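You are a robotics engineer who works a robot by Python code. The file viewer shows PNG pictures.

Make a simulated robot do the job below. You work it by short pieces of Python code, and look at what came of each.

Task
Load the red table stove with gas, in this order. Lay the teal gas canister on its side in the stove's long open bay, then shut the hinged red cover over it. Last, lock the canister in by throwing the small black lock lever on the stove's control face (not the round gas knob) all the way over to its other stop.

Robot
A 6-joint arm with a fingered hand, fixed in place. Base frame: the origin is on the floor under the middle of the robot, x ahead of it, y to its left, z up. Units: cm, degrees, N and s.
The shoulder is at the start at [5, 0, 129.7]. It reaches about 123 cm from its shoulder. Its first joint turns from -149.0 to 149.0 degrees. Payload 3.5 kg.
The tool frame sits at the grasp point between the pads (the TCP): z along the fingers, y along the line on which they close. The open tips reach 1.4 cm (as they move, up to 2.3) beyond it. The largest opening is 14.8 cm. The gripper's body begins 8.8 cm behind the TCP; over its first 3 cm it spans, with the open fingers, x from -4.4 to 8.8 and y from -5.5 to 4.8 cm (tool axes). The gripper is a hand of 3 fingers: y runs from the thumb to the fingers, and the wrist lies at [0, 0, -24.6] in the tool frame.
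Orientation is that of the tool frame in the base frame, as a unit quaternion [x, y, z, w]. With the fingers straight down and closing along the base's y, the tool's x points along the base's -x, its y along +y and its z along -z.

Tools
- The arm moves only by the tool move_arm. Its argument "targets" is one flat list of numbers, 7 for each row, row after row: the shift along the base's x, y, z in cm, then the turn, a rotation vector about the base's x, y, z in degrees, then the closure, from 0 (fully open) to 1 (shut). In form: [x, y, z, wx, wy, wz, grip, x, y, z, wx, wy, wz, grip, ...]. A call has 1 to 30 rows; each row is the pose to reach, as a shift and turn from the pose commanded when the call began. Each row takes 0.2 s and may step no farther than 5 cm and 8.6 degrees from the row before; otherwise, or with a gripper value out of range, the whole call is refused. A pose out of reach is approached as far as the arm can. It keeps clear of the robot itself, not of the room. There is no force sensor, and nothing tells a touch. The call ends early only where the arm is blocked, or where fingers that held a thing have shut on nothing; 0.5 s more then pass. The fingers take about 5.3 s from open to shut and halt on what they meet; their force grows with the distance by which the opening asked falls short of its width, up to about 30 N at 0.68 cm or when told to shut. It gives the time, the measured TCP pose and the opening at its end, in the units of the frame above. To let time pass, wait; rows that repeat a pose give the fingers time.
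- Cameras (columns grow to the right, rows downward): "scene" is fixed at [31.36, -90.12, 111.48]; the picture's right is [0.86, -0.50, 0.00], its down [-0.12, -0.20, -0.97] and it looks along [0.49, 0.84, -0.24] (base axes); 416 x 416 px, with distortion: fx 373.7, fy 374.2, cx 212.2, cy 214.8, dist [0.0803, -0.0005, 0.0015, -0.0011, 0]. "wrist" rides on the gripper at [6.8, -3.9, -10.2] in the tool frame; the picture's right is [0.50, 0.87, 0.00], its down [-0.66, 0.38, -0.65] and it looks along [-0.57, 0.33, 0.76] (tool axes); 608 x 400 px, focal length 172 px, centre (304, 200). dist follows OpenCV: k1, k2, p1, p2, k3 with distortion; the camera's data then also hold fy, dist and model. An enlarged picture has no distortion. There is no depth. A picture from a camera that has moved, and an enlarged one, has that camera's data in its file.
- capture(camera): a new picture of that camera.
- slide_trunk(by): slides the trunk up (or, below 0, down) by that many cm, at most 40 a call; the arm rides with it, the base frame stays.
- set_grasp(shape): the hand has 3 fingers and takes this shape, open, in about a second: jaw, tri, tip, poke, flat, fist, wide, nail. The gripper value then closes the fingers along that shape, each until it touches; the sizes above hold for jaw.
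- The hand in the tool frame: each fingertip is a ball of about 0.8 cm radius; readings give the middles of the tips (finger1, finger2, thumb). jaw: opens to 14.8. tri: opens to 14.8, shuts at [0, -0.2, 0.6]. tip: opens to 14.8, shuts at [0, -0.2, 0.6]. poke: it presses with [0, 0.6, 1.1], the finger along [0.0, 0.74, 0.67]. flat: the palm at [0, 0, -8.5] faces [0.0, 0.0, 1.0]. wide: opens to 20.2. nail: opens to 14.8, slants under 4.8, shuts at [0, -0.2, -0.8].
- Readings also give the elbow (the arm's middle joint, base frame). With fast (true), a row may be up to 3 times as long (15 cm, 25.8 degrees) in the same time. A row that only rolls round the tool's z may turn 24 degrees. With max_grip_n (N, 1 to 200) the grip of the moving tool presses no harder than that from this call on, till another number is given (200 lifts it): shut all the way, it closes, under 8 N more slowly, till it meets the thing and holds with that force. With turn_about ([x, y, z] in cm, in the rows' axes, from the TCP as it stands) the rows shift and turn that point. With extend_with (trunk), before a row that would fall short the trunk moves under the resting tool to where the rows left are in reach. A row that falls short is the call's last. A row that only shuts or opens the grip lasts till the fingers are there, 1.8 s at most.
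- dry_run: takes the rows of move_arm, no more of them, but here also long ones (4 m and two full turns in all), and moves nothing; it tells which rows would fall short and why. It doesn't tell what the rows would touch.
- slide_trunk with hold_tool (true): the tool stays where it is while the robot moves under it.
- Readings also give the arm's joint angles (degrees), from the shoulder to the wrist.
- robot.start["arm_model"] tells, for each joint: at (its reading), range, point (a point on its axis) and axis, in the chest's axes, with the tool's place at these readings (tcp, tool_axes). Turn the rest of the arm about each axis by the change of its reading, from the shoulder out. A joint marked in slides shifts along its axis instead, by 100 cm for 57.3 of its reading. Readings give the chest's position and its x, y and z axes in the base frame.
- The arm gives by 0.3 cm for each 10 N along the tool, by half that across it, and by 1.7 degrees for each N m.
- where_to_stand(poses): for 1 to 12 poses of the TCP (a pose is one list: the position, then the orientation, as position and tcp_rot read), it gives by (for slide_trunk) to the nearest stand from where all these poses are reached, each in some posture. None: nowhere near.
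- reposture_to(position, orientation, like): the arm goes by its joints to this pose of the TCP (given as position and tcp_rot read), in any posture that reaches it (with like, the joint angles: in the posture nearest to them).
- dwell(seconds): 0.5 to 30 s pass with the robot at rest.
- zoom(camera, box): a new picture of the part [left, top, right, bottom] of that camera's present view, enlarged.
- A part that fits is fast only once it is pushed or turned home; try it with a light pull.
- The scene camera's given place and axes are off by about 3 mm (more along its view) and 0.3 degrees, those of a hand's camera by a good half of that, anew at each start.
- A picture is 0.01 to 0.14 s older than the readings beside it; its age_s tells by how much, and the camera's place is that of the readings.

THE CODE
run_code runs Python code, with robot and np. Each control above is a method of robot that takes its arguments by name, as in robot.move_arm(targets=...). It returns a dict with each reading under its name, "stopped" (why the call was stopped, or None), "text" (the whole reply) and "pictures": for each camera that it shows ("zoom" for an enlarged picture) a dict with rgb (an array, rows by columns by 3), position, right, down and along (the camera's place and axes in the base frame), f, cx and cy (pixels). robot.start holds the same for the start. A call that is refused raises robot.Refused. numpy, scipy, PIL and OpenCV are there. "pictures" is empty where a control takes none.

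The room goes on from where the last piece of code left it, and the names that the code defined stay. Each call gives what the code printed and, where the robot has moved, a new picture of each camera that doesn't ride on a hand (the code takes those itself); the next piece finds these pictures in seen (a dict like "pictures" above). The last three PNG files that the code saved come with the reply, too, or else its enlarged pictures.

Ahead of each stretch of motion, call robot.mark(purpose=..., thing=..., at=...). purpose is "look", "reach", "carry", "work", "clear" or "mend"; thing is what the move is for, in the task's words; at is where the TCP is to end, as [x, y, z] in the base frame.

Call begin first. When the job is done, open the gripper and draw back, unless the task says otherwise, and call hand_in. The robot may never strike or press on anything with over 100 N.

Request:
begin()

```text
The code runs in /workdir/runs/start0.
t: 0.0
position: [67.35, 13.0, 105.18]
tcp_rot: [0.001, 1.0, 0.0, 0.0]
grip_width: 14.81
shape: jaw
fingertips: [[7.01, 4.07, 0.6], [-7.09, 4.13, 0.55], [0.06, -8.16, 0.65]]
joint angles: [-11.9, 0.0, 5.6, 5.6, 0.0, -90.0, -78.1]
elbow: [57.67, 11.13, 129.7]
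trunk travel left (down, up): [-81.2, 15.8]
chest position: [0.04, -0.02, 129.83]
chest axes: [[1.0, -0.0004, 0.0], [0.0004, 1.0, -0.0001], [0.0, 0.0001, 1.0]]
at 0 s; pictures: scene
```

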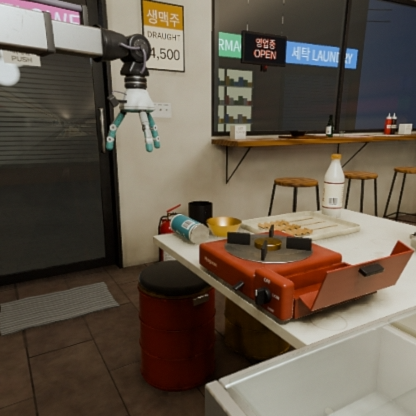

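```python
import json
from PIL import Image
print({k:(v if k!='pictures' else None) for k,v in robot.start.items()})
def save(p,name,s=1):
    im=Image.fromarray(p['rgb'].astype(np.uint8))
    if s!=1: im=im.resize((im.width*s,im.height*s),Image.LANCZOS)
    im.save(name)
z1=robot.zoom(camera='scene',box=[150,150,416,416])['pictures']['zoom']
print({k:v for k,v in z1.items() if k!='rgb'}, z1['rgb'].shape)
save(z1,'z1.png',2)
w0=robot.capture(camera='wrist')['pictures']['wrist']
print({k:v for k,v in w0.items() if k!='rgb'})
save(w0,'w0.png',2)
```

```text
{'stopped': None, 'text': 't: 0.0\nposition: [67.35, 13.0, 105.18]\ntcp_rot: [0.001, 1.0, 0.0, 0.0]\ngrip_width: 14.81\nshape: jaw\nfingertips: [[7.01, 4.07, 0.6], [-7.09, 4.13, 0.55], [0.06, -8.16, 0.65]]\njoint angles: [-11.9, 0.0, 5.6, 5.6, 0.0, -90.0, -78.1]\nelbow: [57.67, 11.13, 129.7]\ntrunk travel left (down, up): [-81.2, 15.8]\nchest position: [0.04, -0.02, 129.83]\nchest axes: [[1.0, -0.0004, 0.0], [0.0004, 1.0, -0.0001], [0.0, 0.0001, 1.0]]', 't': 0.0, 'position': [67.35, 13.0, 105.18], 'tcp_rot': [0.001, 1.0, 0.0, 0.0], 'grip_width': 14.81, 'shape': 'jaw', 'fingertips': [[7.01, 4.07, 0.6], [-7.09, 4.13, 0.55], [0.06, -8.16, 0.65]], 'joint angles': [-11.9, 0.0, 5.6, 5.6, 0.0, -90.0, -78.1], 'elbow': [57.67, 11.13, 129.7], 'trunk travel left (down, up)': [-81.2, 15.8], 'chest position': [0.04, -0.02, 129.83], 'chest axes': [[1.0, -0.0004, 0.0], [0.0004, 1.0, -0.0001], [0.0, 0.0001, 1.0]], 'pictures': None, 'arm_model': {'at': [-11.85, 0.0, 5.65, 5.65, -0.01, -90.0, -78.12], 'range': [[-147.0, 147.0], [0.0, 0.0], [0.0, 16.0], [0.0, 16.0], [-164.0, 164.0], [-115.0, 115.0], [-172.0, 172.0]], 'point': [[5.0, -0.01, -10.99], [5.0, -0.01, 0.01], [45.96, 8.59, 0.01], [57.57, 11.02, 0.01], [57.57, 11.02, 0.01], [67.35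, 13.08, 0.01], [67.36, 13.08, -6.49]], 'axis': [[0.0, 0.0001, -1.0], [0.0, 0.0, 0.0], [0.9787, 0.2054, 0.0], [0.9787, 0.2054, 0.0], [0.9787, 0.2054, 0.0], [0.2054, -0.9787, 0.0001], [0.0001, -0.0001, -1.0]], 'slides': [False, False, True, True, False, False, False], 'tcp': [67.36, 13.08, -24.56], 'tool_axes': [[-1.0, 0.0004, -0.0001], [0.0004, 1.0, -0.0001], [0.0001, -0.0001, -1.0]]}}
{'position': array([ 31.36, -90.12, 111.48]), 'right': array([ 0.865 , -0.5018,  0.    ]), 'down': array([-0.1185, -0.2042, -0.9717]), 'along': array([ 0.4876,  0.8406, -0.2361]), 'f': 595.3, 'cx': 98.5, 'cy': 103.4, 'age_s': 0.044} (416, 416, 3)
{'position': array([ 60.6 ,   9.16, 115.32]), 'right': array([-4.996e-01,  8.663e-01, -3.000e-04]), 'down': array([0.6552, 0.3781, 0.654 ]), 'along': array([ 0.5666,  0.3265, -0.7566]), 'f': 172.4, 'cx': 304.0, 'cy': 200.0, 'age_s': 0.019}
at 0 s; pictures: z1.png, w0.png
```

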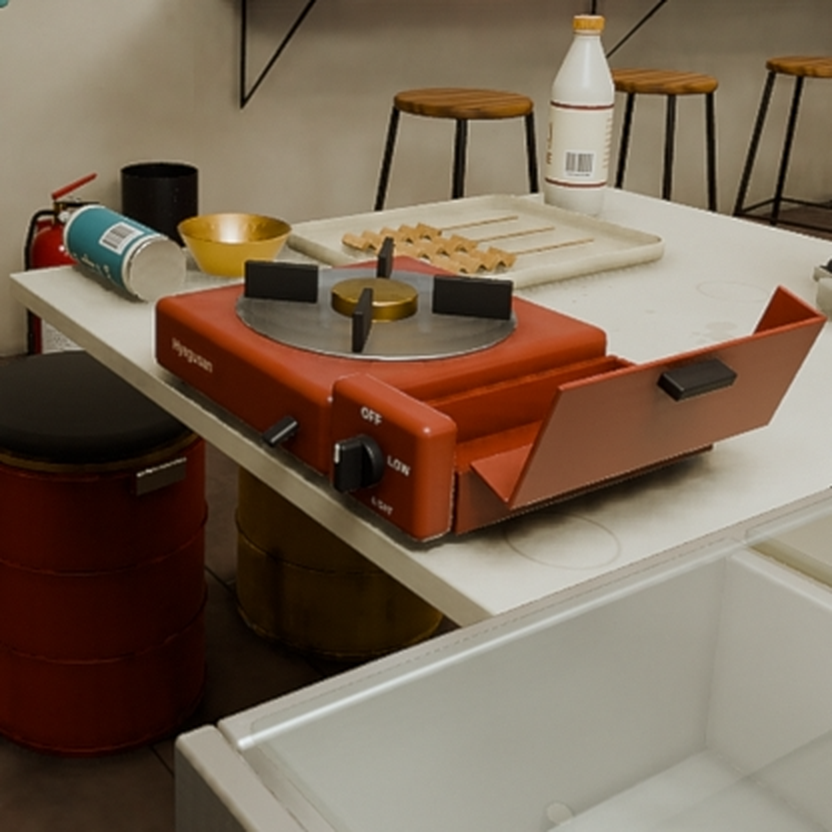

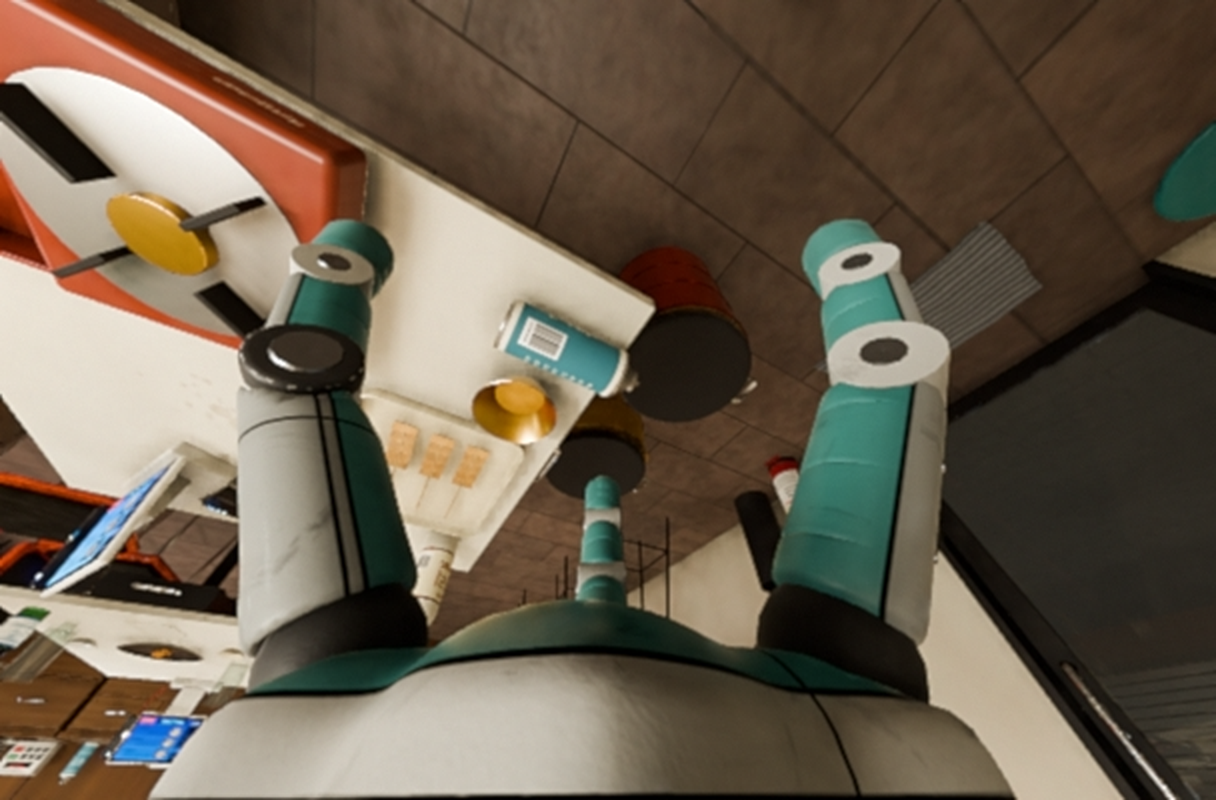

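```python
s0=robot.capture(camera='scene')['pictures']['scene']
print({k:v for k,v in s0.items() if k!='rgb'})
def Z(cam,box,name,s=2):
    p=robot.zoom(camera=cam,box=box)['pictures']['zoom']
    save(p,name,s); print(name,p['rgb'].shape,p['f'],p['cx'],p['cy'])
    return p
za=Z('scene',[160,195,230,265],'za.png')
zb=Z('scene',[220,240,310,330],'zb.png')
zc=Z('scene',[286,215,416,345],'zc.png')
```

```text
{'position': array([ 31.36, -90.12, 111.48]), 'right': array([ 0.865 , -0.5018,  0.    ]), 'down': array([-0.1185, -0.2042, -0.9717]), 'along': array([ 0.4876,  0.8406, -0.2361]), 'f': 373.7, 'cx': 212.2, 'cy': 214.8, 'fy': 374.2, 'dist': array([ 0.0803, -0.0005,  0.0015, -0.0011,  0.    ]), 'model': 'radial', 'age_s': 0.044}
za.png (416, 416, 3) 2223.4 310.0 117.9
zb.png (416, 416, 3) 1737.0 -36.2 -115.2
zc.png (416, 416, 3) 1212.0 -233.9 -0.1
at 0 s; pictures: za.png, zb.png, zc.png
```

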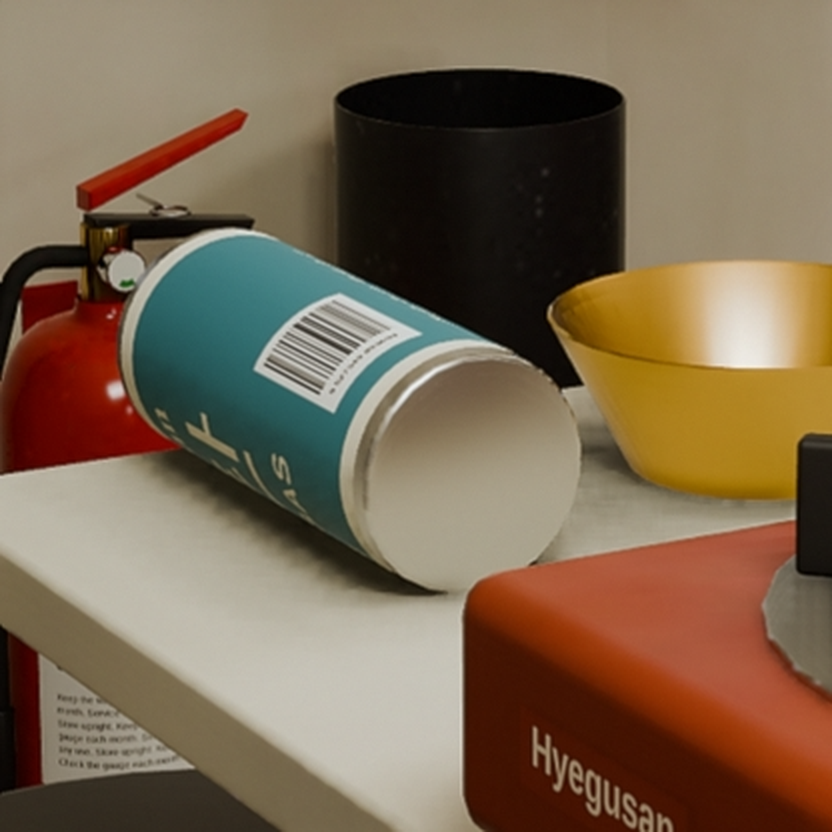

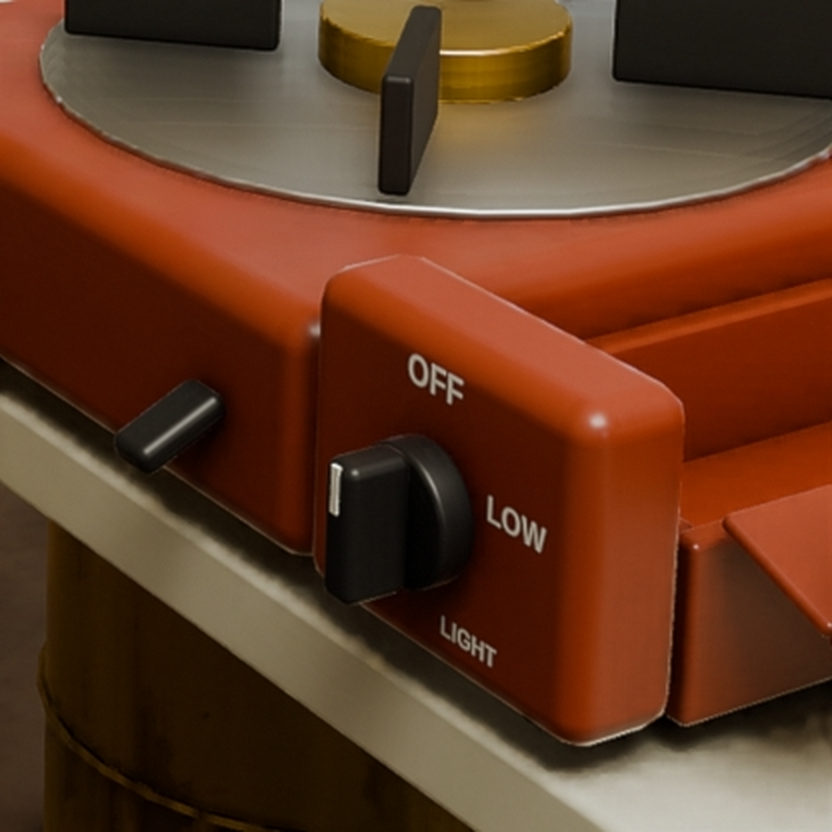

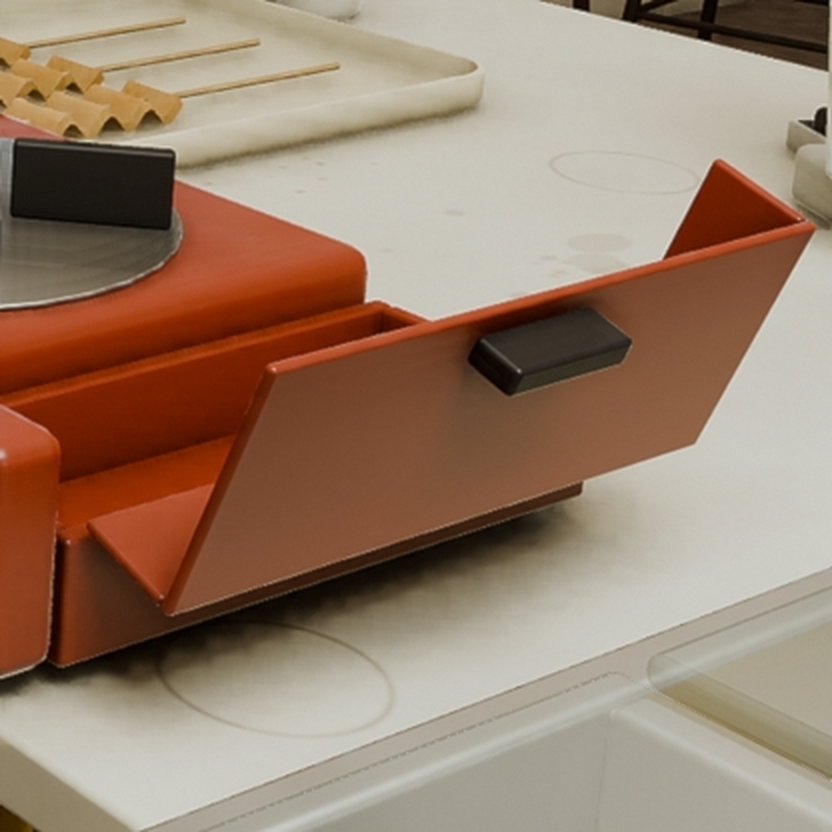

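```python
wa=Z('wrist',[230,120,340,230],'wa.png')
wb=Z('wrist',[0,0,200,200],'wb.png')
zd=Z('scene',[145,200,265,320],'zd.png')
```

```text
wa.png (400, 608, 3) 626.9 373.1 290.9
wb.png (400, 608, 3) 344.8 608.0 400.0
zd.png (416, 416, 3) 1298.0 232.6 52.5
at 0 s; pictures: wa.png, wb.png, zd.png
```

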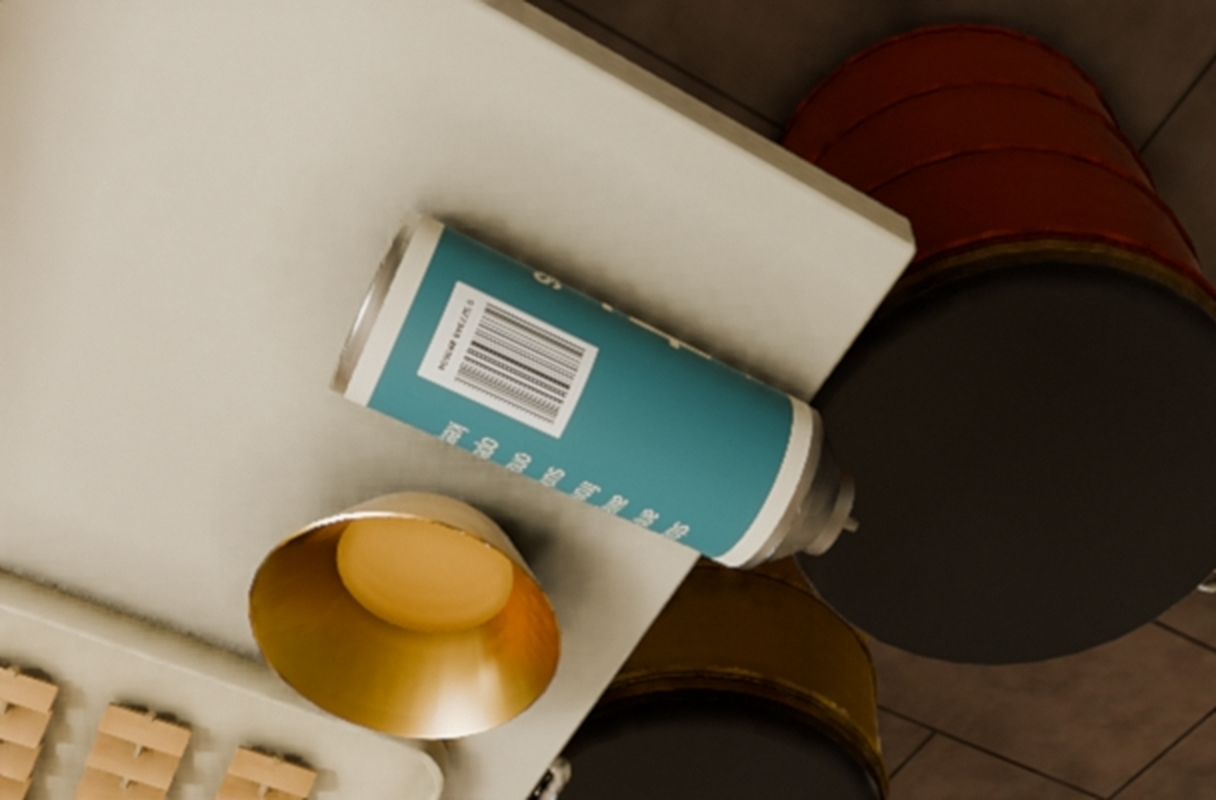

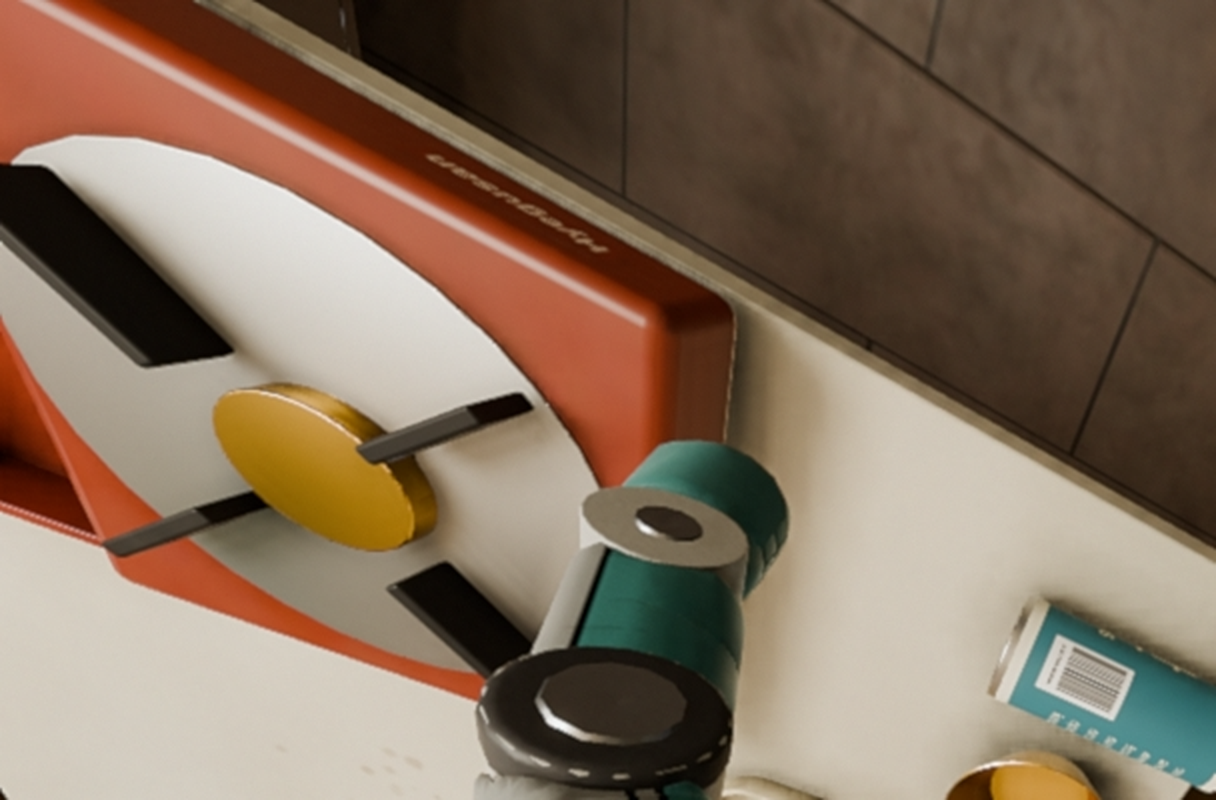

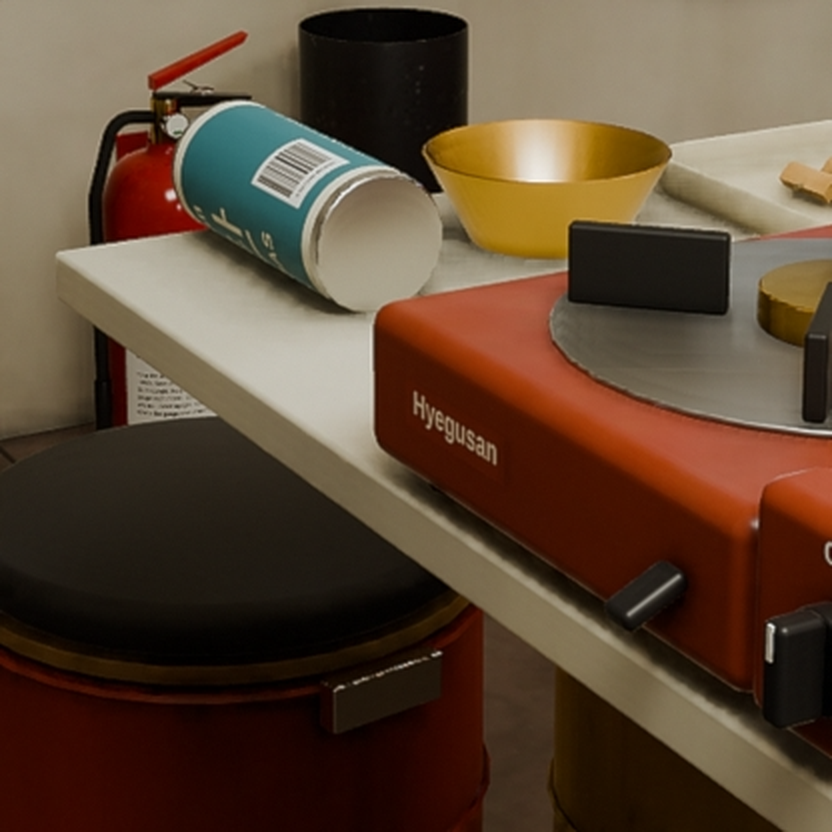

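```python
def ray(p,u,v,s=2):
    u=(u+0.5)/s-0.0; v=(v+0.5)/s-0.0
    d=np.array(p['along'])+np.array(p['right'])*(u-p['cx'])/p['f']+np.array(p['down'])*(v-p['cy'])/p.get('fy',p['f'])
    return np.array(p['position'],float), d/np.linalg.norm(d)
def tri(*rs):
    A=np.zeros((3,3));b=np.zeros(3)
    for o,d in rs:
        M=np.eye(3)-np.outer(d,d);A+=M;b+=M@o
    x=np.linalg.solve(A,b)
    return x.round(2),[round(float(np.linalg.norm(np.cross(x-o,d))),2) for o,d in rs]
def onz(r,z):
    o,d=r; return (o+d*(z-o[2])/d[2]).round(2)
def onpl(r,p0,n):
    o,d=r; n=np.array(n,float); return (o+d*((np.array(p0)-o)@n)/(d@n)).round(2)
def proj(p,X,s=2):
    X=np.atleast_2d(X)-p['position']
    z=X@p['along']
    return np.c_[(X@p['right']/z*p['f']+p['cx'])*s-0.5,(X@p['down']/z*p.get('fy',p['f'])+p['cy'])*s-0.5]
print('table corner',tri(ray(wa,914,248),ray(zd,58,254)))
print('barcode',tri(ray(wa,458,281),ray(za,334,412)),tri(ray(wa,599,347),ray(za,254,369)),tri(ray(wa,559,438),ray(za,337,294)),tri(ray(wa,417,375),ray(za,420,334)))
print('burner ctr',tri(ray(wb,314,469),ray(z1,374,291)))
print('H',tri(ray(wb,605,250),ray(zd,414,403)))
print('stove top corner',tri(ray(wb,660,318),ray(zd,386,312)))
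```

```text
table corner (array([74.81, 24.09, 74.72]), [0.01, 0.01])
barcode (array([81.16, 10.62, 79.48]), [0.01, 0.01]) (array([81.12, 15.46, 79.49]), [0.02, 0.02]) (array([83.74, 15.49, 81.27]), [0.04, 0.04]) (array([83.77, 10.64, 81.27]), [0.06, 0.06])
burner ctr (array([ 87.77, -20.46,  83.2 ]), [0.03, 0.03])
H (array([ 74.53, -12.1 ,  78.67]), [0.04, 0.04])
stove top corner (array([75.09, -8.8 , 81.07]), [0.04, 0.04])
at 0 s; pictures: none, as the robot has not moved
```

```python
T=74.9
print('edge',onz(ray(wa,914,248),T),onz(ray(wa,482,0),T),onz(ray(wb,1216,570),T),onz(ray(wb,760,305),T),onz(ray(zd,58,254),T),onz(ray(zd,830,805),T),onz(ray(z1,492,614),T))
print('edge far',onz(ray(wa,700,556),T),onz(ray(wa,510,800),T))
print('stove bottom',[onz(ray(zb,*p),75.6) for p in [(580,745),(665,722),(305,555),(688,725),(0,357)]])
print('stove bottom', onz(ray(zd,380,450),75.6),onz(ray(zc,582,492),75.6))
print('can',[onz(ray(wa,*p),78.2) for p in [(420,213),(331,388),(815,407),(735,568),(857,527),(852,480),(815,555)]])
print('bowl',[onz(ray(wa,*p),79.5) for p in [(250,600),(560,650),(390,513),(440,738)]])
print('bowl', onpl(ray(zd,422,150),[0,10,0],[0,1,0]),onpl(ray(zd,672,150),[0,10,0],[0,1,0]))
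```

```text
edge [74.73 24.03 74.9 ] [74.63  7.98 74.9 ] [75.05 17.51 74.9 ] [74.68 -7.89 74.9 ] [74.6  23.54 74.9 ] [ 73.74 -37.64  74.9 ] [ 73.91 -48.57  74.9 ]
edge far [90.61 24.25 74.9 ] [109.35  23.6   74.9 ]
stove bottom [array([ 74.84, -41.56,  75.6 ]), array([ 76.96, -41.72,  75.6 ]), array([ 75.03, -31.9 ,  75.6 ]), array([ 77.29, -42.05,  75.6 ]), array([ 74.87, -18.86,  75.6 ])]
stove bottom [74.92 -8.64 75.6 ] [100.73 -41.99  75.6 ]
can [array([80.32,  8.78, 78.2 ]), array([87.91,  8.37, 78.2 ]), array([80.22, 23.25, 78.2 ]), array([88.02, 24.48, 78.2 ]), array([83.96, 27.46, 78.2 ]), array([82.21, 26.1 , 78.2 ]), array([85.91, 26.82, 78.2 ])]
bowl [array([97.72,  8.66, 79.5 ]), array([94.22, 20.04, 79.5 ]), array([91.02, 11.88, 79.5 ]), array([101.49,  17.79,  79.5 ])]
bowl [87.18 10.   81.5 ] [101.03  10.    79.68]
at 0 s; pictures: none, as the robot has not moved
```

```python
ze=Z('scene',[90,70,180,160],'ze.png')
zf=Z('scene',[270,255,340,325],'zf.png')
zg=Z('scene',[320,235,390,305],'zg.png')
```

```text
ze.png (416, 416, 3) 1744.8 564.4 668.5
zf.png (416, 416, 3) 2241.6 -343.8 -237.9
zg.png (416, 416, 3) 2244.2 -637.7 -118.7
at 0 s; pictures: ze.png, zf.png, zg.png
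```

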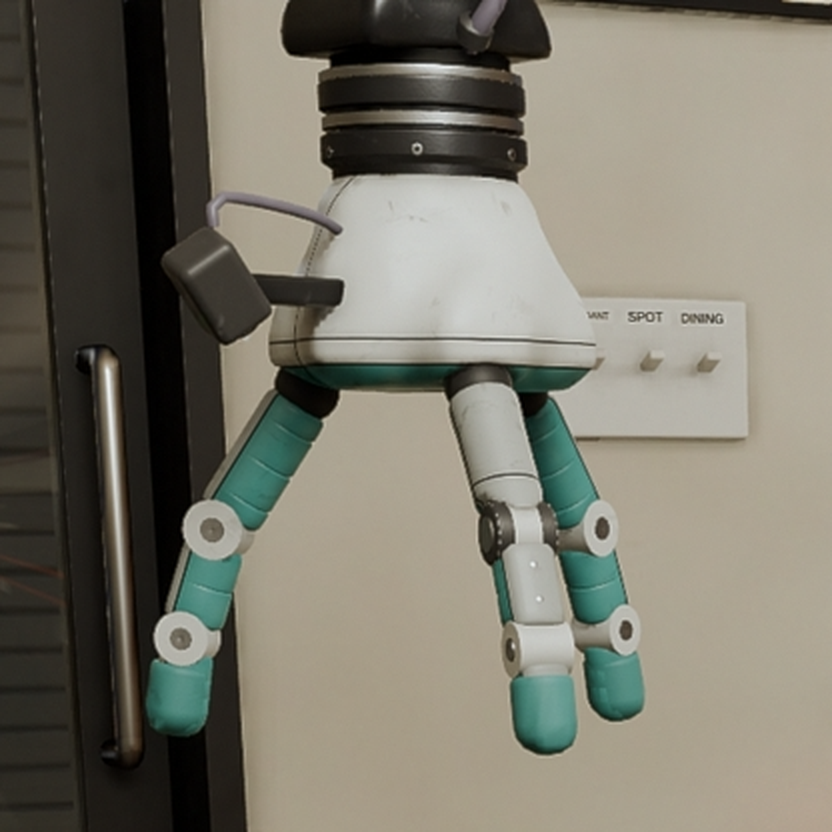

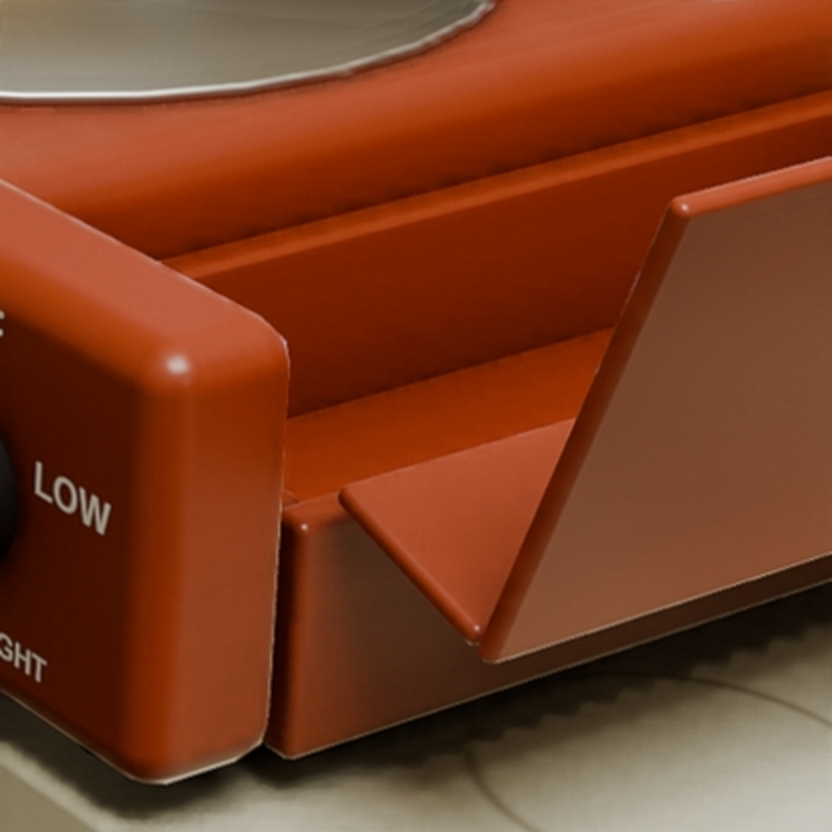

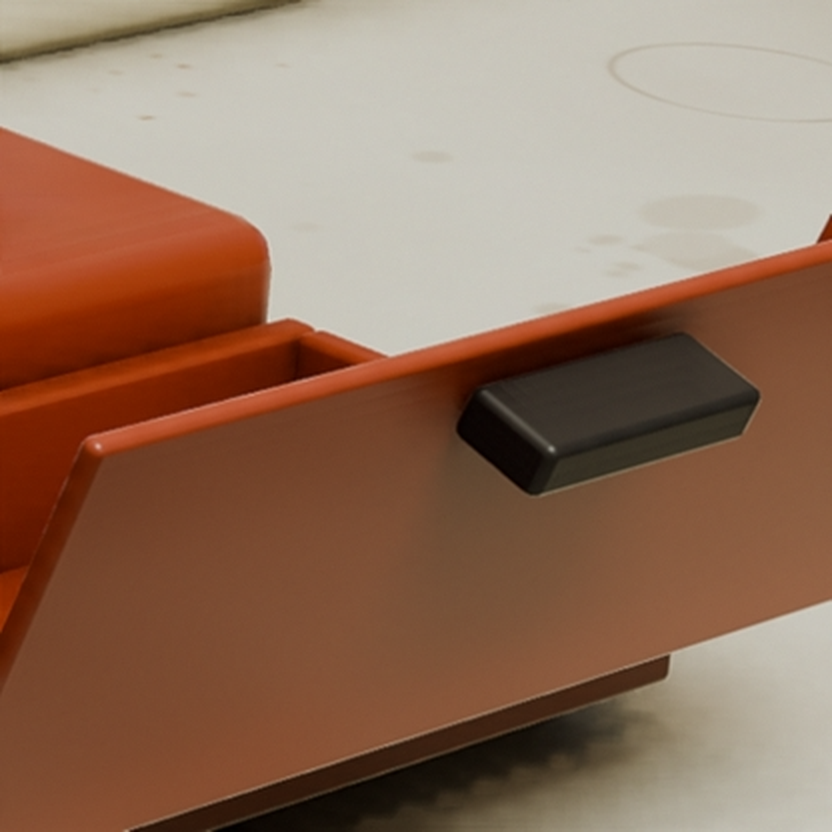

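```python
def yaw(a,b): d=b-a; return round(float(np.degrees(np.arctan2(d[1],d[0]))),2)
print('yaw cover top',yaw(onz(ray(zc,270,366),85),onz(ray(zc,812,224),85)))
print('yaw cover bend',yaw(onz(ray(zc,172,614),78),onz(ray(zc,695,443),78)))
print('yaw bottom',yaw(onz(ray(zc,62,667),75.6),onz(ray(zc,582,493),75.6)))
print('yaw face top (wrist)',yaw(onz(ray(wb,645,322),81),onz(ray(wb,60,0),81)))
print('yaw face bottom',yaw(onz(ray(zd,380,450),75.6),onz(ray(zd,735,690),75.6)))
Yw=-42.05
X=[1,0,0];Y=[0,1,0]
print('wall top',onpl(ray(zf,303,520),[0,Yw,0],Y),'bottom',onpl(ray(zf,295,757),[0,Yw,0],Y))
print('hinge',onpl(ray(zf,343,492),[0,Yw,0],Y))
for x0 in (77.6,78.0,78.4):
  print(x0,'cover',[onpl(ray(zf,*p),[x0,0,0],X) for p in [(343,492),(476,640),(490,660),(680,203)]])
for x0 in (100,100.7):
  print(x0,'cover far',[onpl(ray(zc,*p),[x0,0,0],X) for p in [(695,443),(812,226),(719,160)]])
print('inner wall top',[onz(ray(zf,*p),79.6) for p in [(200,278),(830,110),(165,260)]],[onz(ray(zg,*p),79.6) for p in [(300,340),(292,320),(320,331),(385,356)]])
print('floor',[onpl(ray(zf,*p),[0,-33,0],Y) for p in [(290,418),(610,328)]])
print('ctl block',[onpl(ray(zb,*p),[74.6,0,0],X) for p in [(597,420),(328,285)]])
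print('lever base',[onpl(ray(zb,*p),[74.5,0,0],X) for p in [(192,380),(222,398),(222,420)]])
print('knob',[onpl(ray(zb,*p),[74.5,0,0],X) for p in [(415,435),(473,530),(440,588)]])
```

```text
yaw cover top -0.48
yaw cover bend -0.12
yaw bottom 0.07
yaw face top (wrist) -91.15
yaw face bottom -90.35
wall top [ 77.2  -42.05  79.72] bottom [ 77.31 -42.05  75.6 ]
hinge [ 78.01 -42.05  80.  ]
77.6 cover [array([ 77.6 , -42.47,  80.28]), array([ 77.6 , -45.45,  79.1 ]), array([ 77.6 , -45.76,  78.91]), array([ 77.6 , -48.74,  87.32])]
78.0 cover [array([ 78.  , -42.06,  80.01]), array([ 78.  , -45.07,  78.82]), array([ 78.  , -45.38,  78.63]), array([ 78.  , -48.38,  87.11])]
78.4 cover [array([ 78.4 , -41.65,  79.74]), array([ 78.4 , -44.68,  78.54]), array([ 78.4 , -45.  ,  78.35]), array([ 78.4 , -48.02,  86.9 ])]
100 cover far [array([100.  , -46.3 ,  79.23]), array([100.  , -49.2 ,  87.43]), array([100.  , -45.96,  88.65])]
100.7 cover far [array([100.7 , -45.86,  78.9 ]), array([100.7 , -48.78,  87.19]), array([100.7 , -45.51,  88.41])]
inner wall top [array([ 82.34, -33.73,  79.6 ]), array([ 98.51, -33.59,  79.6 ]), array([ 82.34, -32.79,  79.6 ])] [array([ 99.85, -33.8 ,  79.6 ]), array([100.59, -32.96,  79.6 ]), array([100.59, -33.66,  79.6 ]), array([100.6 , -35.23,  79.6 ])]
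floor [array([ 85.36, -33.  ,  75.91]), array([ 93.52, -33.  ,  75.89])]
ctl block [array([ 74.6 , -41.86,  82.88]), array([ 74.6 , -33.03,  82.61])]
lever base [array([ 74.5 , -28.05,  78.52]), array([ 74.5 , -29.27,  78.54]), array([ 74.5 , -29.29,  78.  ])]
knob [array([ 74.5 , -36.34,  80.41]), array([ 74.5 , -38.36,  79.07]), array([ 74.5 , -37.36,  77.32])]
at 0 s; pictures: none, as the robot has not moved
```

```python
zh=Z('scene',[222,270,256,304],'zh.png')
wc=Z('wrist',[0,95,70,165],'wc.png')
wd=Z('wrist',[240,145,330,205],'wd.png')
```

```text
zh.png (416, 416, 3) 4584.9 -120.3 -672.7
wc.png (400, 608, 3) 985.2 1737.1 600.0
wd.png (400, 608, 3) 1149.4 430.7 366.7
at 0 s; pictures: zh.png, wc.png, wd.png
```

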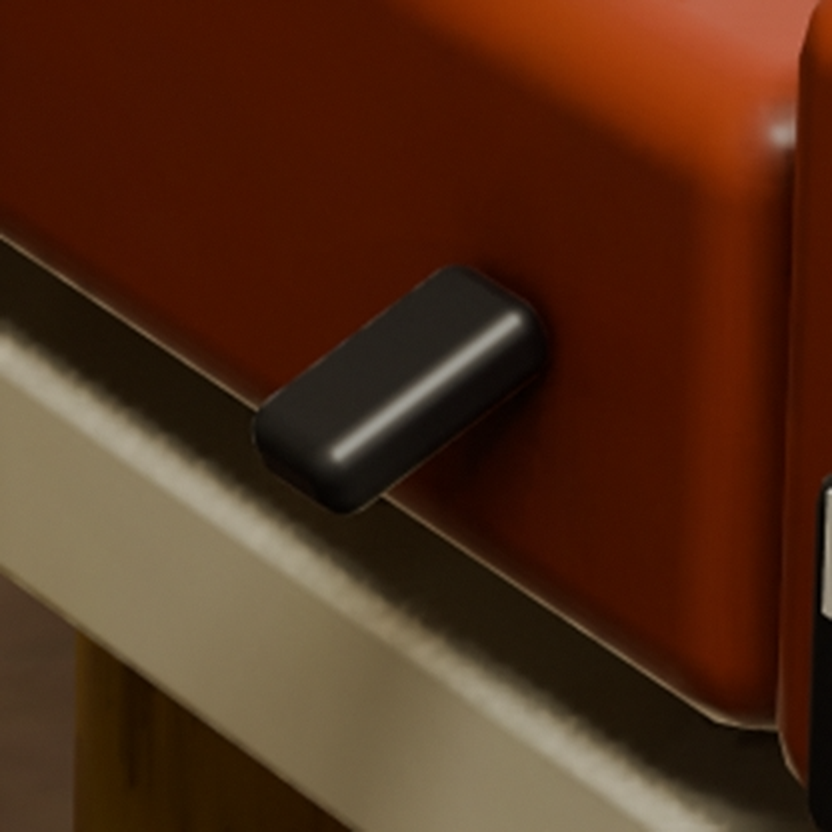

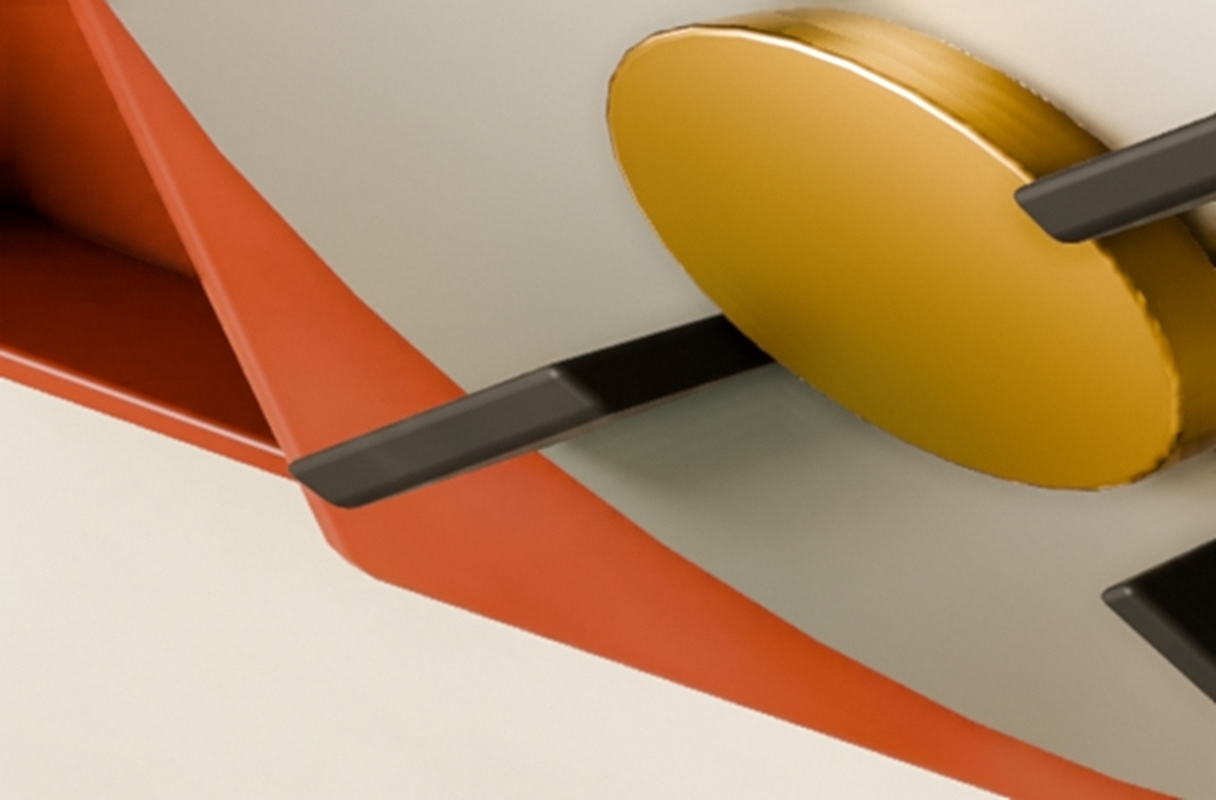

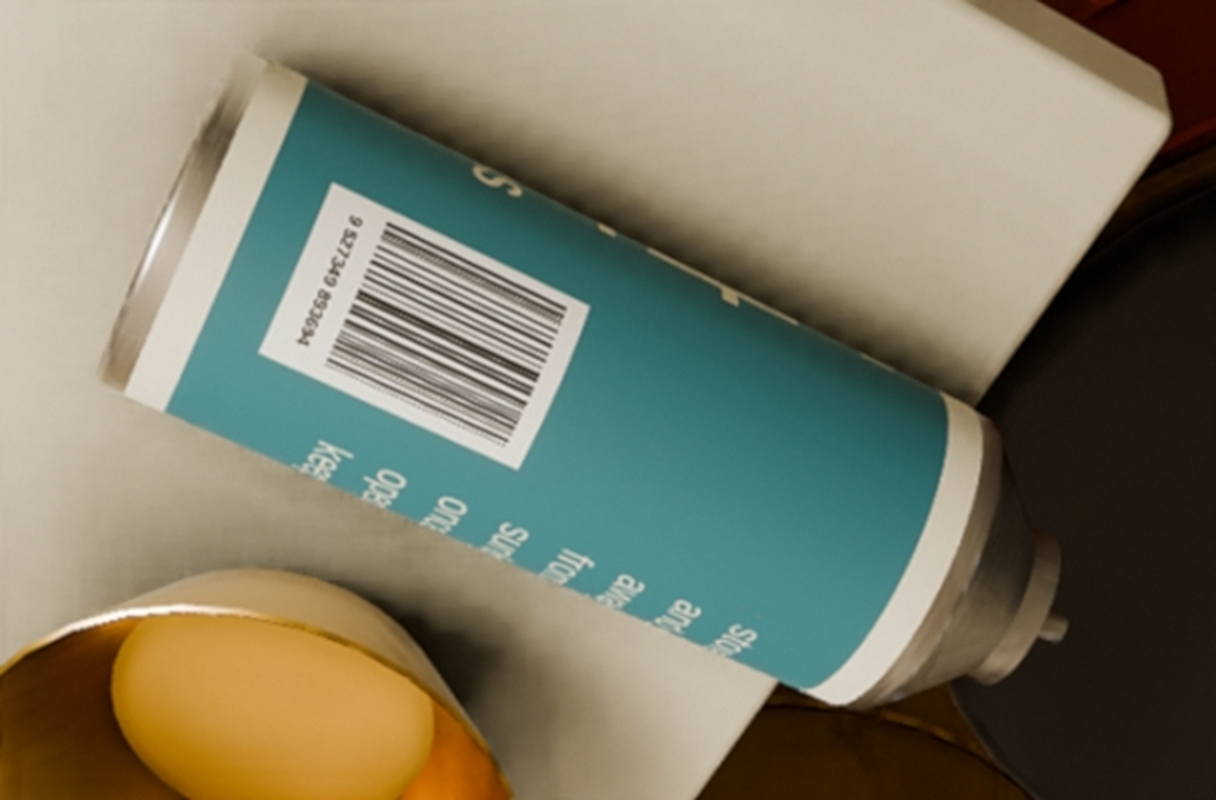

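```python
from scipy.optimize import least_squares
from scipy.spatial.transform import Rotation as Rot
sil=[ray(wd,305,77),ray(wd,945,392),ray(wd,167,412),ray(wd,803,688),ray(za,255,233),ray(za,480,341),ray(za,160,432),ray(za,360,552)]
def res(p):
    c=np.array([p[0],16,p[1]]);a=np.array([p[2],1,0]);a/=np.linalg.norm(a)
    out=[]
    for o,d in sil:
        n=np.cross(d,a);n/=np.linalg.norm(n);out.append(abs((o-c)@n)-p[3])
    return out
r=least_squares(res,[84,78,0,3.3]);print(r.x,r.fun.round(2))
def oncyl(rr,c,a,R):
    o,d=rr;a=np.array(a,float);a/=np.linalg.norm(a);M=np.eye(3)-np.outer(a,a);oo=M@(o-c);dd=M@d
    A=dd@dd;B=2*oo@dd;C=oo@oo-R*R;t=(-B-np.sqrt(B*B-4*A*C))/(2*A);return (o+t*d).round(2)
c=np.array([r.x[0],16,r.x[1]]);a=[r.x[2],1,0]
print([oncyl(ray(wd,*p),c,a,r.x[3]) for p in [(160,215),(225,250),(915,560),(950,570)]])
print('stem',onz(ray(wd,1064,633),r.x[1]))
# bowl rim
rim=[ray(wa,*p) for p in [(250,600),(560,650),(390,513),(440,738),(285,541),(500,548),(310,695),(520,712)]]+[ray(zd,*p) for p in [(422,150),(672,150),(547,119),(547,182)]]
def res2(p): return [np.hypot(*(onz2(q,p[2])[:2]-p[:2]))-p[3] for q in rim]
def onz2(r,z):
    o,d=r; return o+d*(z-o[2])/d[2]
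r2=least_squares(res2,[96,15,80,6]);print(r2.x,r2.fun.round(2))
print('support top',tri(ray(wc,295,465),ray(zc,175,150)))
```

```text
[ 8.40980794e+01  7.79356677e+01 -1.51789412e-03  3.24785796e+00] [-0.01  0.05  0.05  0.    0.01 -0.05 -0.07  0.03]
[array([82.46,  8.29, 80.73]), array([82.52,  9.45, 80.77]), array([82.34, 22.85, 80.67]), array([82.25, 23.57, 80.61])]
stem [84.12 27.57 77.94]
[96.62029953 14.5352582  79.27679516  6.03173854] [-0.01 -0.04 -0.01  0.07 -0.05  0.03 -0.24 -0.09  0.    0.19  0.1   0.05]
support top (array([ 95.01, -27.8 ,  84.86]), [0.03, 0.03])
at 0 s; pictures: none, as the robot has not moved
```

```python
print(robot.dry_run(targets=[18.1,3.5,-15,0,0,-90,0.1, 18.1,3.5,-26.4,0,0,-90,0.1])['text'])
print(robot.dry_run(targets=[18.1,3.5,-10,0,0,-90,0.1, 22,-50,-10,0,0,0,0.1, 22,-50,-24,0,0,0,0.1])['text'])
```

```text
would fall short: row 1, 2 (row 1: the arm can't take that pose from this posture; short by 23.6 cm and 89.0 degrees; no clear posture reaches the last pose from here; with extend_with the robot looks for a place from which the rows are in reach)
fingertips at the last pose, as now bent (base frame): [[89.6, 23.7, 78.1], [89.6, 9.5, 78.1], [77.3, 16.6, 78.1]]
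would fall short: row 1, 2, 3 (row 1: the arm can't take that pose from this posture; short by 20.7 cm and 89.0 degrees; no clear posture reaches the last pose from here; with extend_with the robot looks for a place from which the rows are in reach)
fingertips at the last pose, as now bent (base frame): [[82.3, -32.8, 80.5], [96.5, -32.8, 80.5], [89.4, -45.1, 80.5]]
at 0 s; pictures: scene
```

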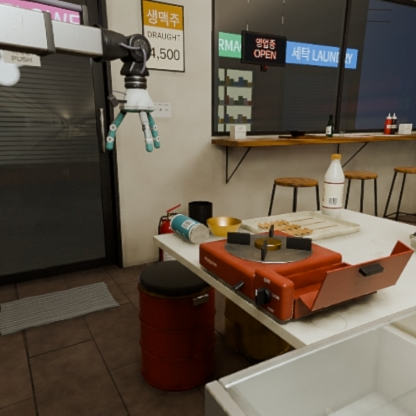

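```python
for dz in (0,-2,-4,-6,-8,3,6):
    print(dz,robot.dry_run(targets=[18.1,3.5,dz,0,0,-90,0.1])['text'][:200])
def Rt(y,z):
    z=np.array(z,float);z/=np.linalg.norm(z);y=np.array(y,float);y-=z*(y@z);y/=np.linalg.norm(y)
    return Rot.from_matrix(np.c_[np.cross(y,z),y,z])
Rg=Rt([1,0,0],[0,0,-1]);Rb=Rt([0,1,0],[0,0,-1])
print(robot.where_to_stand(poses=[[85.5,16.5,78.8]+Rg.as_quat().tolist()])['text'])
print(robot.where_to_stand(poses=[[85.5,16.5,78.8]+Rg.as_quat().tolist(),[85.5,16.5,84]+Rg.as_quat().tolist()])['text'])
print(robot.where_to_stand(poses=[[90,-36.3,81.5]+Rb.as_quat().tolist()])['text'])
print(robot.dry_run(targets=[22.7,-49.5,0,0,0,0,0.1])['text'])
print(robot.dry_run(targets=[22.7,-65,0,0,0,0,0.1])['text'])
```

```text
0 every row is in reach
fingertips at the last pose, as now bent (base frame): [[89.6, 23.7, 104.5], [89.6, 9.5, 104.5], [77.3, 16.6, 104.5]]
-2 would fall short: row 1 (row 1: the arm can't take that pose from this posture; short by 16.3 cm and 79.0 degrees; no clear posture reaches the last pose from here; with extend_with the robot looks fo
-4 would fall short: row 1 (row 1: the arm can't take that pose from this posture; short by 17.8 cm and 85.0 degrees; no clear posture reaches the last pose from here; with extend_with the robot looks fo
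-6 would fall short: row 1 (row 1: the arm can't take that pose from this posture; short by 18.9 cm and 87.0 degrees; no clear posture reaches the last pose from here; with extend_with the robot looks fo
-8 would fall short: row 1 (row 1: the arm can't take that pose from this posture; short by 19.6 cm and 87.0 degrees; no clear posture reaches the last pose from here; with extend_with the robot looks fo
3 would fall short: row 1 (row 1: the arm can't take that pose from this posture; short by 17.6 cm and 85.0 degrees; no clear posture reaches the last pose from here; with extend_with the robot looks fo
6 would fall short: row 1 (row 1: the arm can't take that pose from this posture; short by 18.9 cm and 87.0 degrees; no clear posture reaches the last pose from here; with extend_with the robot looks fo
by: None
by: None
by: None
every row is in reach
fingertips at the last pose, as now bent (base frame): [[83.0, -32.3, 104.5], [97.2, -32.3, 104.5], [90.1, -44.6, 104.5]]
every row is in reach
fingertips at the last pose, as now bent (base frame): [[83.0, -47.8, 104.5], [97.2, -47.8, 104.5], [90.1, -60.1, 104.5]]
at 0 s; pictures: scene
```

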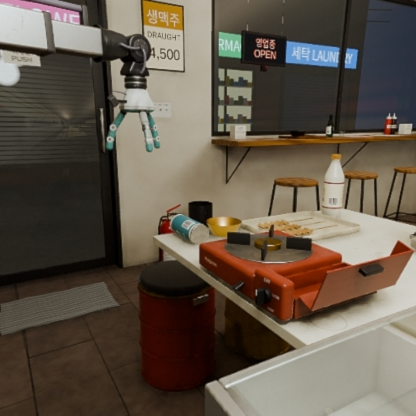

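```python
for dz in (-0.2,-0.5,-1,-2,-4):
    print(dz,robot.dry_run(targets=[0,0,dz,0,0,0,0.1])['text'][:300])
print(robot.where_to_stand(poses=[[85.5,16.5,105.18]+Rg.as_quat().tolist()])['text'])
for z in (100.18,95.18,85.18,80.18,79.18,78.18):
    print(z,robot.where_to_stand(poses=[[85.5,16.5,z]+Rg.as_quat().tolist()])['text'])
print([m for m in dir(robot) if not m.startswith('_')])
```

```text
-0.2 every row is in reach
fingertips at the last pose, as now bent (base frame): [[60.3, 17.2, 104.3], [74.5, 17.2, 104.3], [67.4, 4.9, 104.3]]
-0.5 would fall short: row 1 (row 1: the arm can't take that pose from this posture; short by 0.5 cm and 0.0 degrees; no clear posture reaches the last pose from here; with extend_with the robot looks for a place from which the rows are in reach)
fingertips at the last pose, as now bent (base frame): [[6
-1 would fall short: row 1 (row 1: the arm can't take that pose from this posture; short by 1.0 cm and 0.0 degrees; no clear posture reaches the last pose from here; with extend_with the robot looks for a place from which the rows are in reach)
fingertips at the last pose, as now bent (base frame): [[6
-2 would fall short: row 1 (row 1: the arm can't take that pose from this posture; short by 2.0 cm and 0.0 degrees; no clear posture reaches the last pose from here; with extend_with the robot looks for a place from which the rows are in reach)
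fingertips at the last pose, as now bent (base frame): [[6
-4 would fall short: row 1 (row 1: the arm can't take that pose from this posture; short by 4.0 cm and 0.0 degrees; no clear posture reaches the last pose from here; with extend_with the robot looks for a place from which the rows are in reach)
fingertips at the last pose, as now bent (base frame): [[6
by: 0.0
100.18 by: None
95.18 by: -10.0
85.18 by: -20.0
80.18 by: None
79.18 by: None
78.18 by: None
['Refused', 'start']
at 0 s; pictures: scene
```

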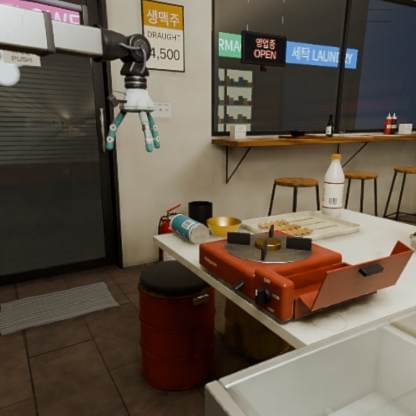

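```python
from scipy.spatial.transform import Slerp
S={'p':np.array(robot.start['position']),'R':Rot.from_quat(robot.start['tcp_rot']),'g':0.0}
def upd(r,show=True):
    S['p']=np.array(r['position'],float);S['R']=Rot.from_quat(r['tcp_rot']);S['r']=r
    if show: print(r['text'])
    return r
def rows_of(poses,p0=None,R0=None):
    p0=S['p'] if p0 is None else p0; R0=S['R'] if R0 is None else R0
    out=[]
    for p,R,g in poses:
        out+=list(np.array(p)-p0)+list((R*R0.inv()).as_rotvec(degrees=True))+[g]
    return [float(x) for x in out]
def seg(a,b,step=3.0,ang=7.0,n=None,ease=False):
    (p0,R0,g0),(p1,R1,g1)=a,b
    p0=np.array(p0,float);p1=np.array(p1,float)
    rv=(R1*R0.inv()).as_rotvec()
    k=1.57 if ease else 1
    if n is None: n=int(max(1,np.ceil(k*np.linalg.norm(p1-p0)/step),np.ceil(k*np.degrees(np.linalg.norm(rv))/ang)))
    out=[]
    for i in range(1,n+1):
        t=i/n
        if ease: t=0.5-0.5*np.cos(np.pi*t)
        out.append((p0+(p1-p0)*t,Rot.from_rotvec(rv*t)*R0,g0+(g1-g0)*t))
    return out
def cur(): return (S['p'],S['R'],S['g'])
def go(poses,**kw):
    r=robot.move_arm(targets=rows_of(poses),**kw);S['g']=poses[-1][2]
    print('stopped:',r['stopped']);return upd(r)
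def tips(r=None):
    r=r or S['r'];return (np.array(r['position'])+Rot.from_quat(r['tcp_rot']).apply(r['fingertips'])).round(2)
robot.mark(purpose='reach',thing='teal gas canister',at=[85.45,16.6,78.7])
P=seg(cur(),([85.45,16.6,105.18],Rg,0.08),ang=8.4,ease=True)
P+=seg(P[-1],([85.45,16.6,95.18],Rg,0.08),step=2)
print(len(P))
r=go(P)
```

```text
22
stopped: None
t: 3.9
position: [85.45, 16.68, 105.11]
tcp_rot: [0.707, 0.708, -0.002, -0.001]
grip_width: 13.68
shape: jaw
fingertips: [[6.58, 3.84, 0.61], [-6.62, 3.74, 0.65], [-0.07, -7.62, 0.65]]
joint angles: [-11.7, 0.0, 11.0, 11.0, -0.1, -90.3, 11.5]
elbow: [75.74, 14.41, 129.37]
out of reach, approached as far as the arm can: row 18 (row 18: the arm can't take that pose from this posture; short by 2.0 cm and 0.0 degrees)
joints allow a turn about the tool's z of: [160.0, -180.0]
trunk travel left (down, up): [-81.2, 15.8]
chest position: [0.04, -0.02, 129.83]
chest axes: [[1.0, 0.0, 0.0], [0.0, 1.0, -0.0001], [0.0, 0.0001, 1.0]]
at 4 s; pictures: scene
```

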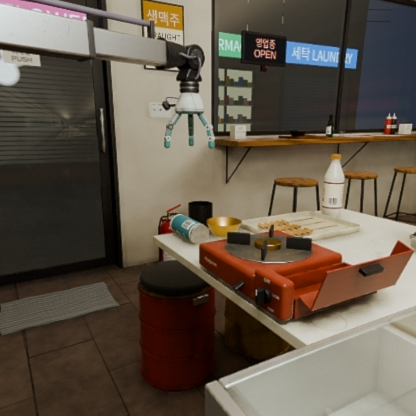

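```python
print(robot.dry_run(targets=[0,0,0,0,0,0,0.08])['text'])
w1=robot.capture(camera='wrist')['pictures']['wrist'];save(w1,'w1.png',2)
print(w1['position'],proj(w1,[[84.1,8.2,78],[84.1,27.6,78],[89,-37,80],[73,-28.6,78]],1))
```

```text
every row is in reach
fingertips at the last pose, as now bent (base frame): [[89.2, 23.3, 104.5], [89.3, 10.1, 104.5], [77.9, 16.7, 104.5]]
[ 81.53  23.49 115.4 ] [[279.41709456 138.19530658]
 [332.19876866  31.67816112]
 [238.95432914 251.78875192]
 [198.99498385 219.32876522]]
at 4 s; pictures: scene, w1.png
```

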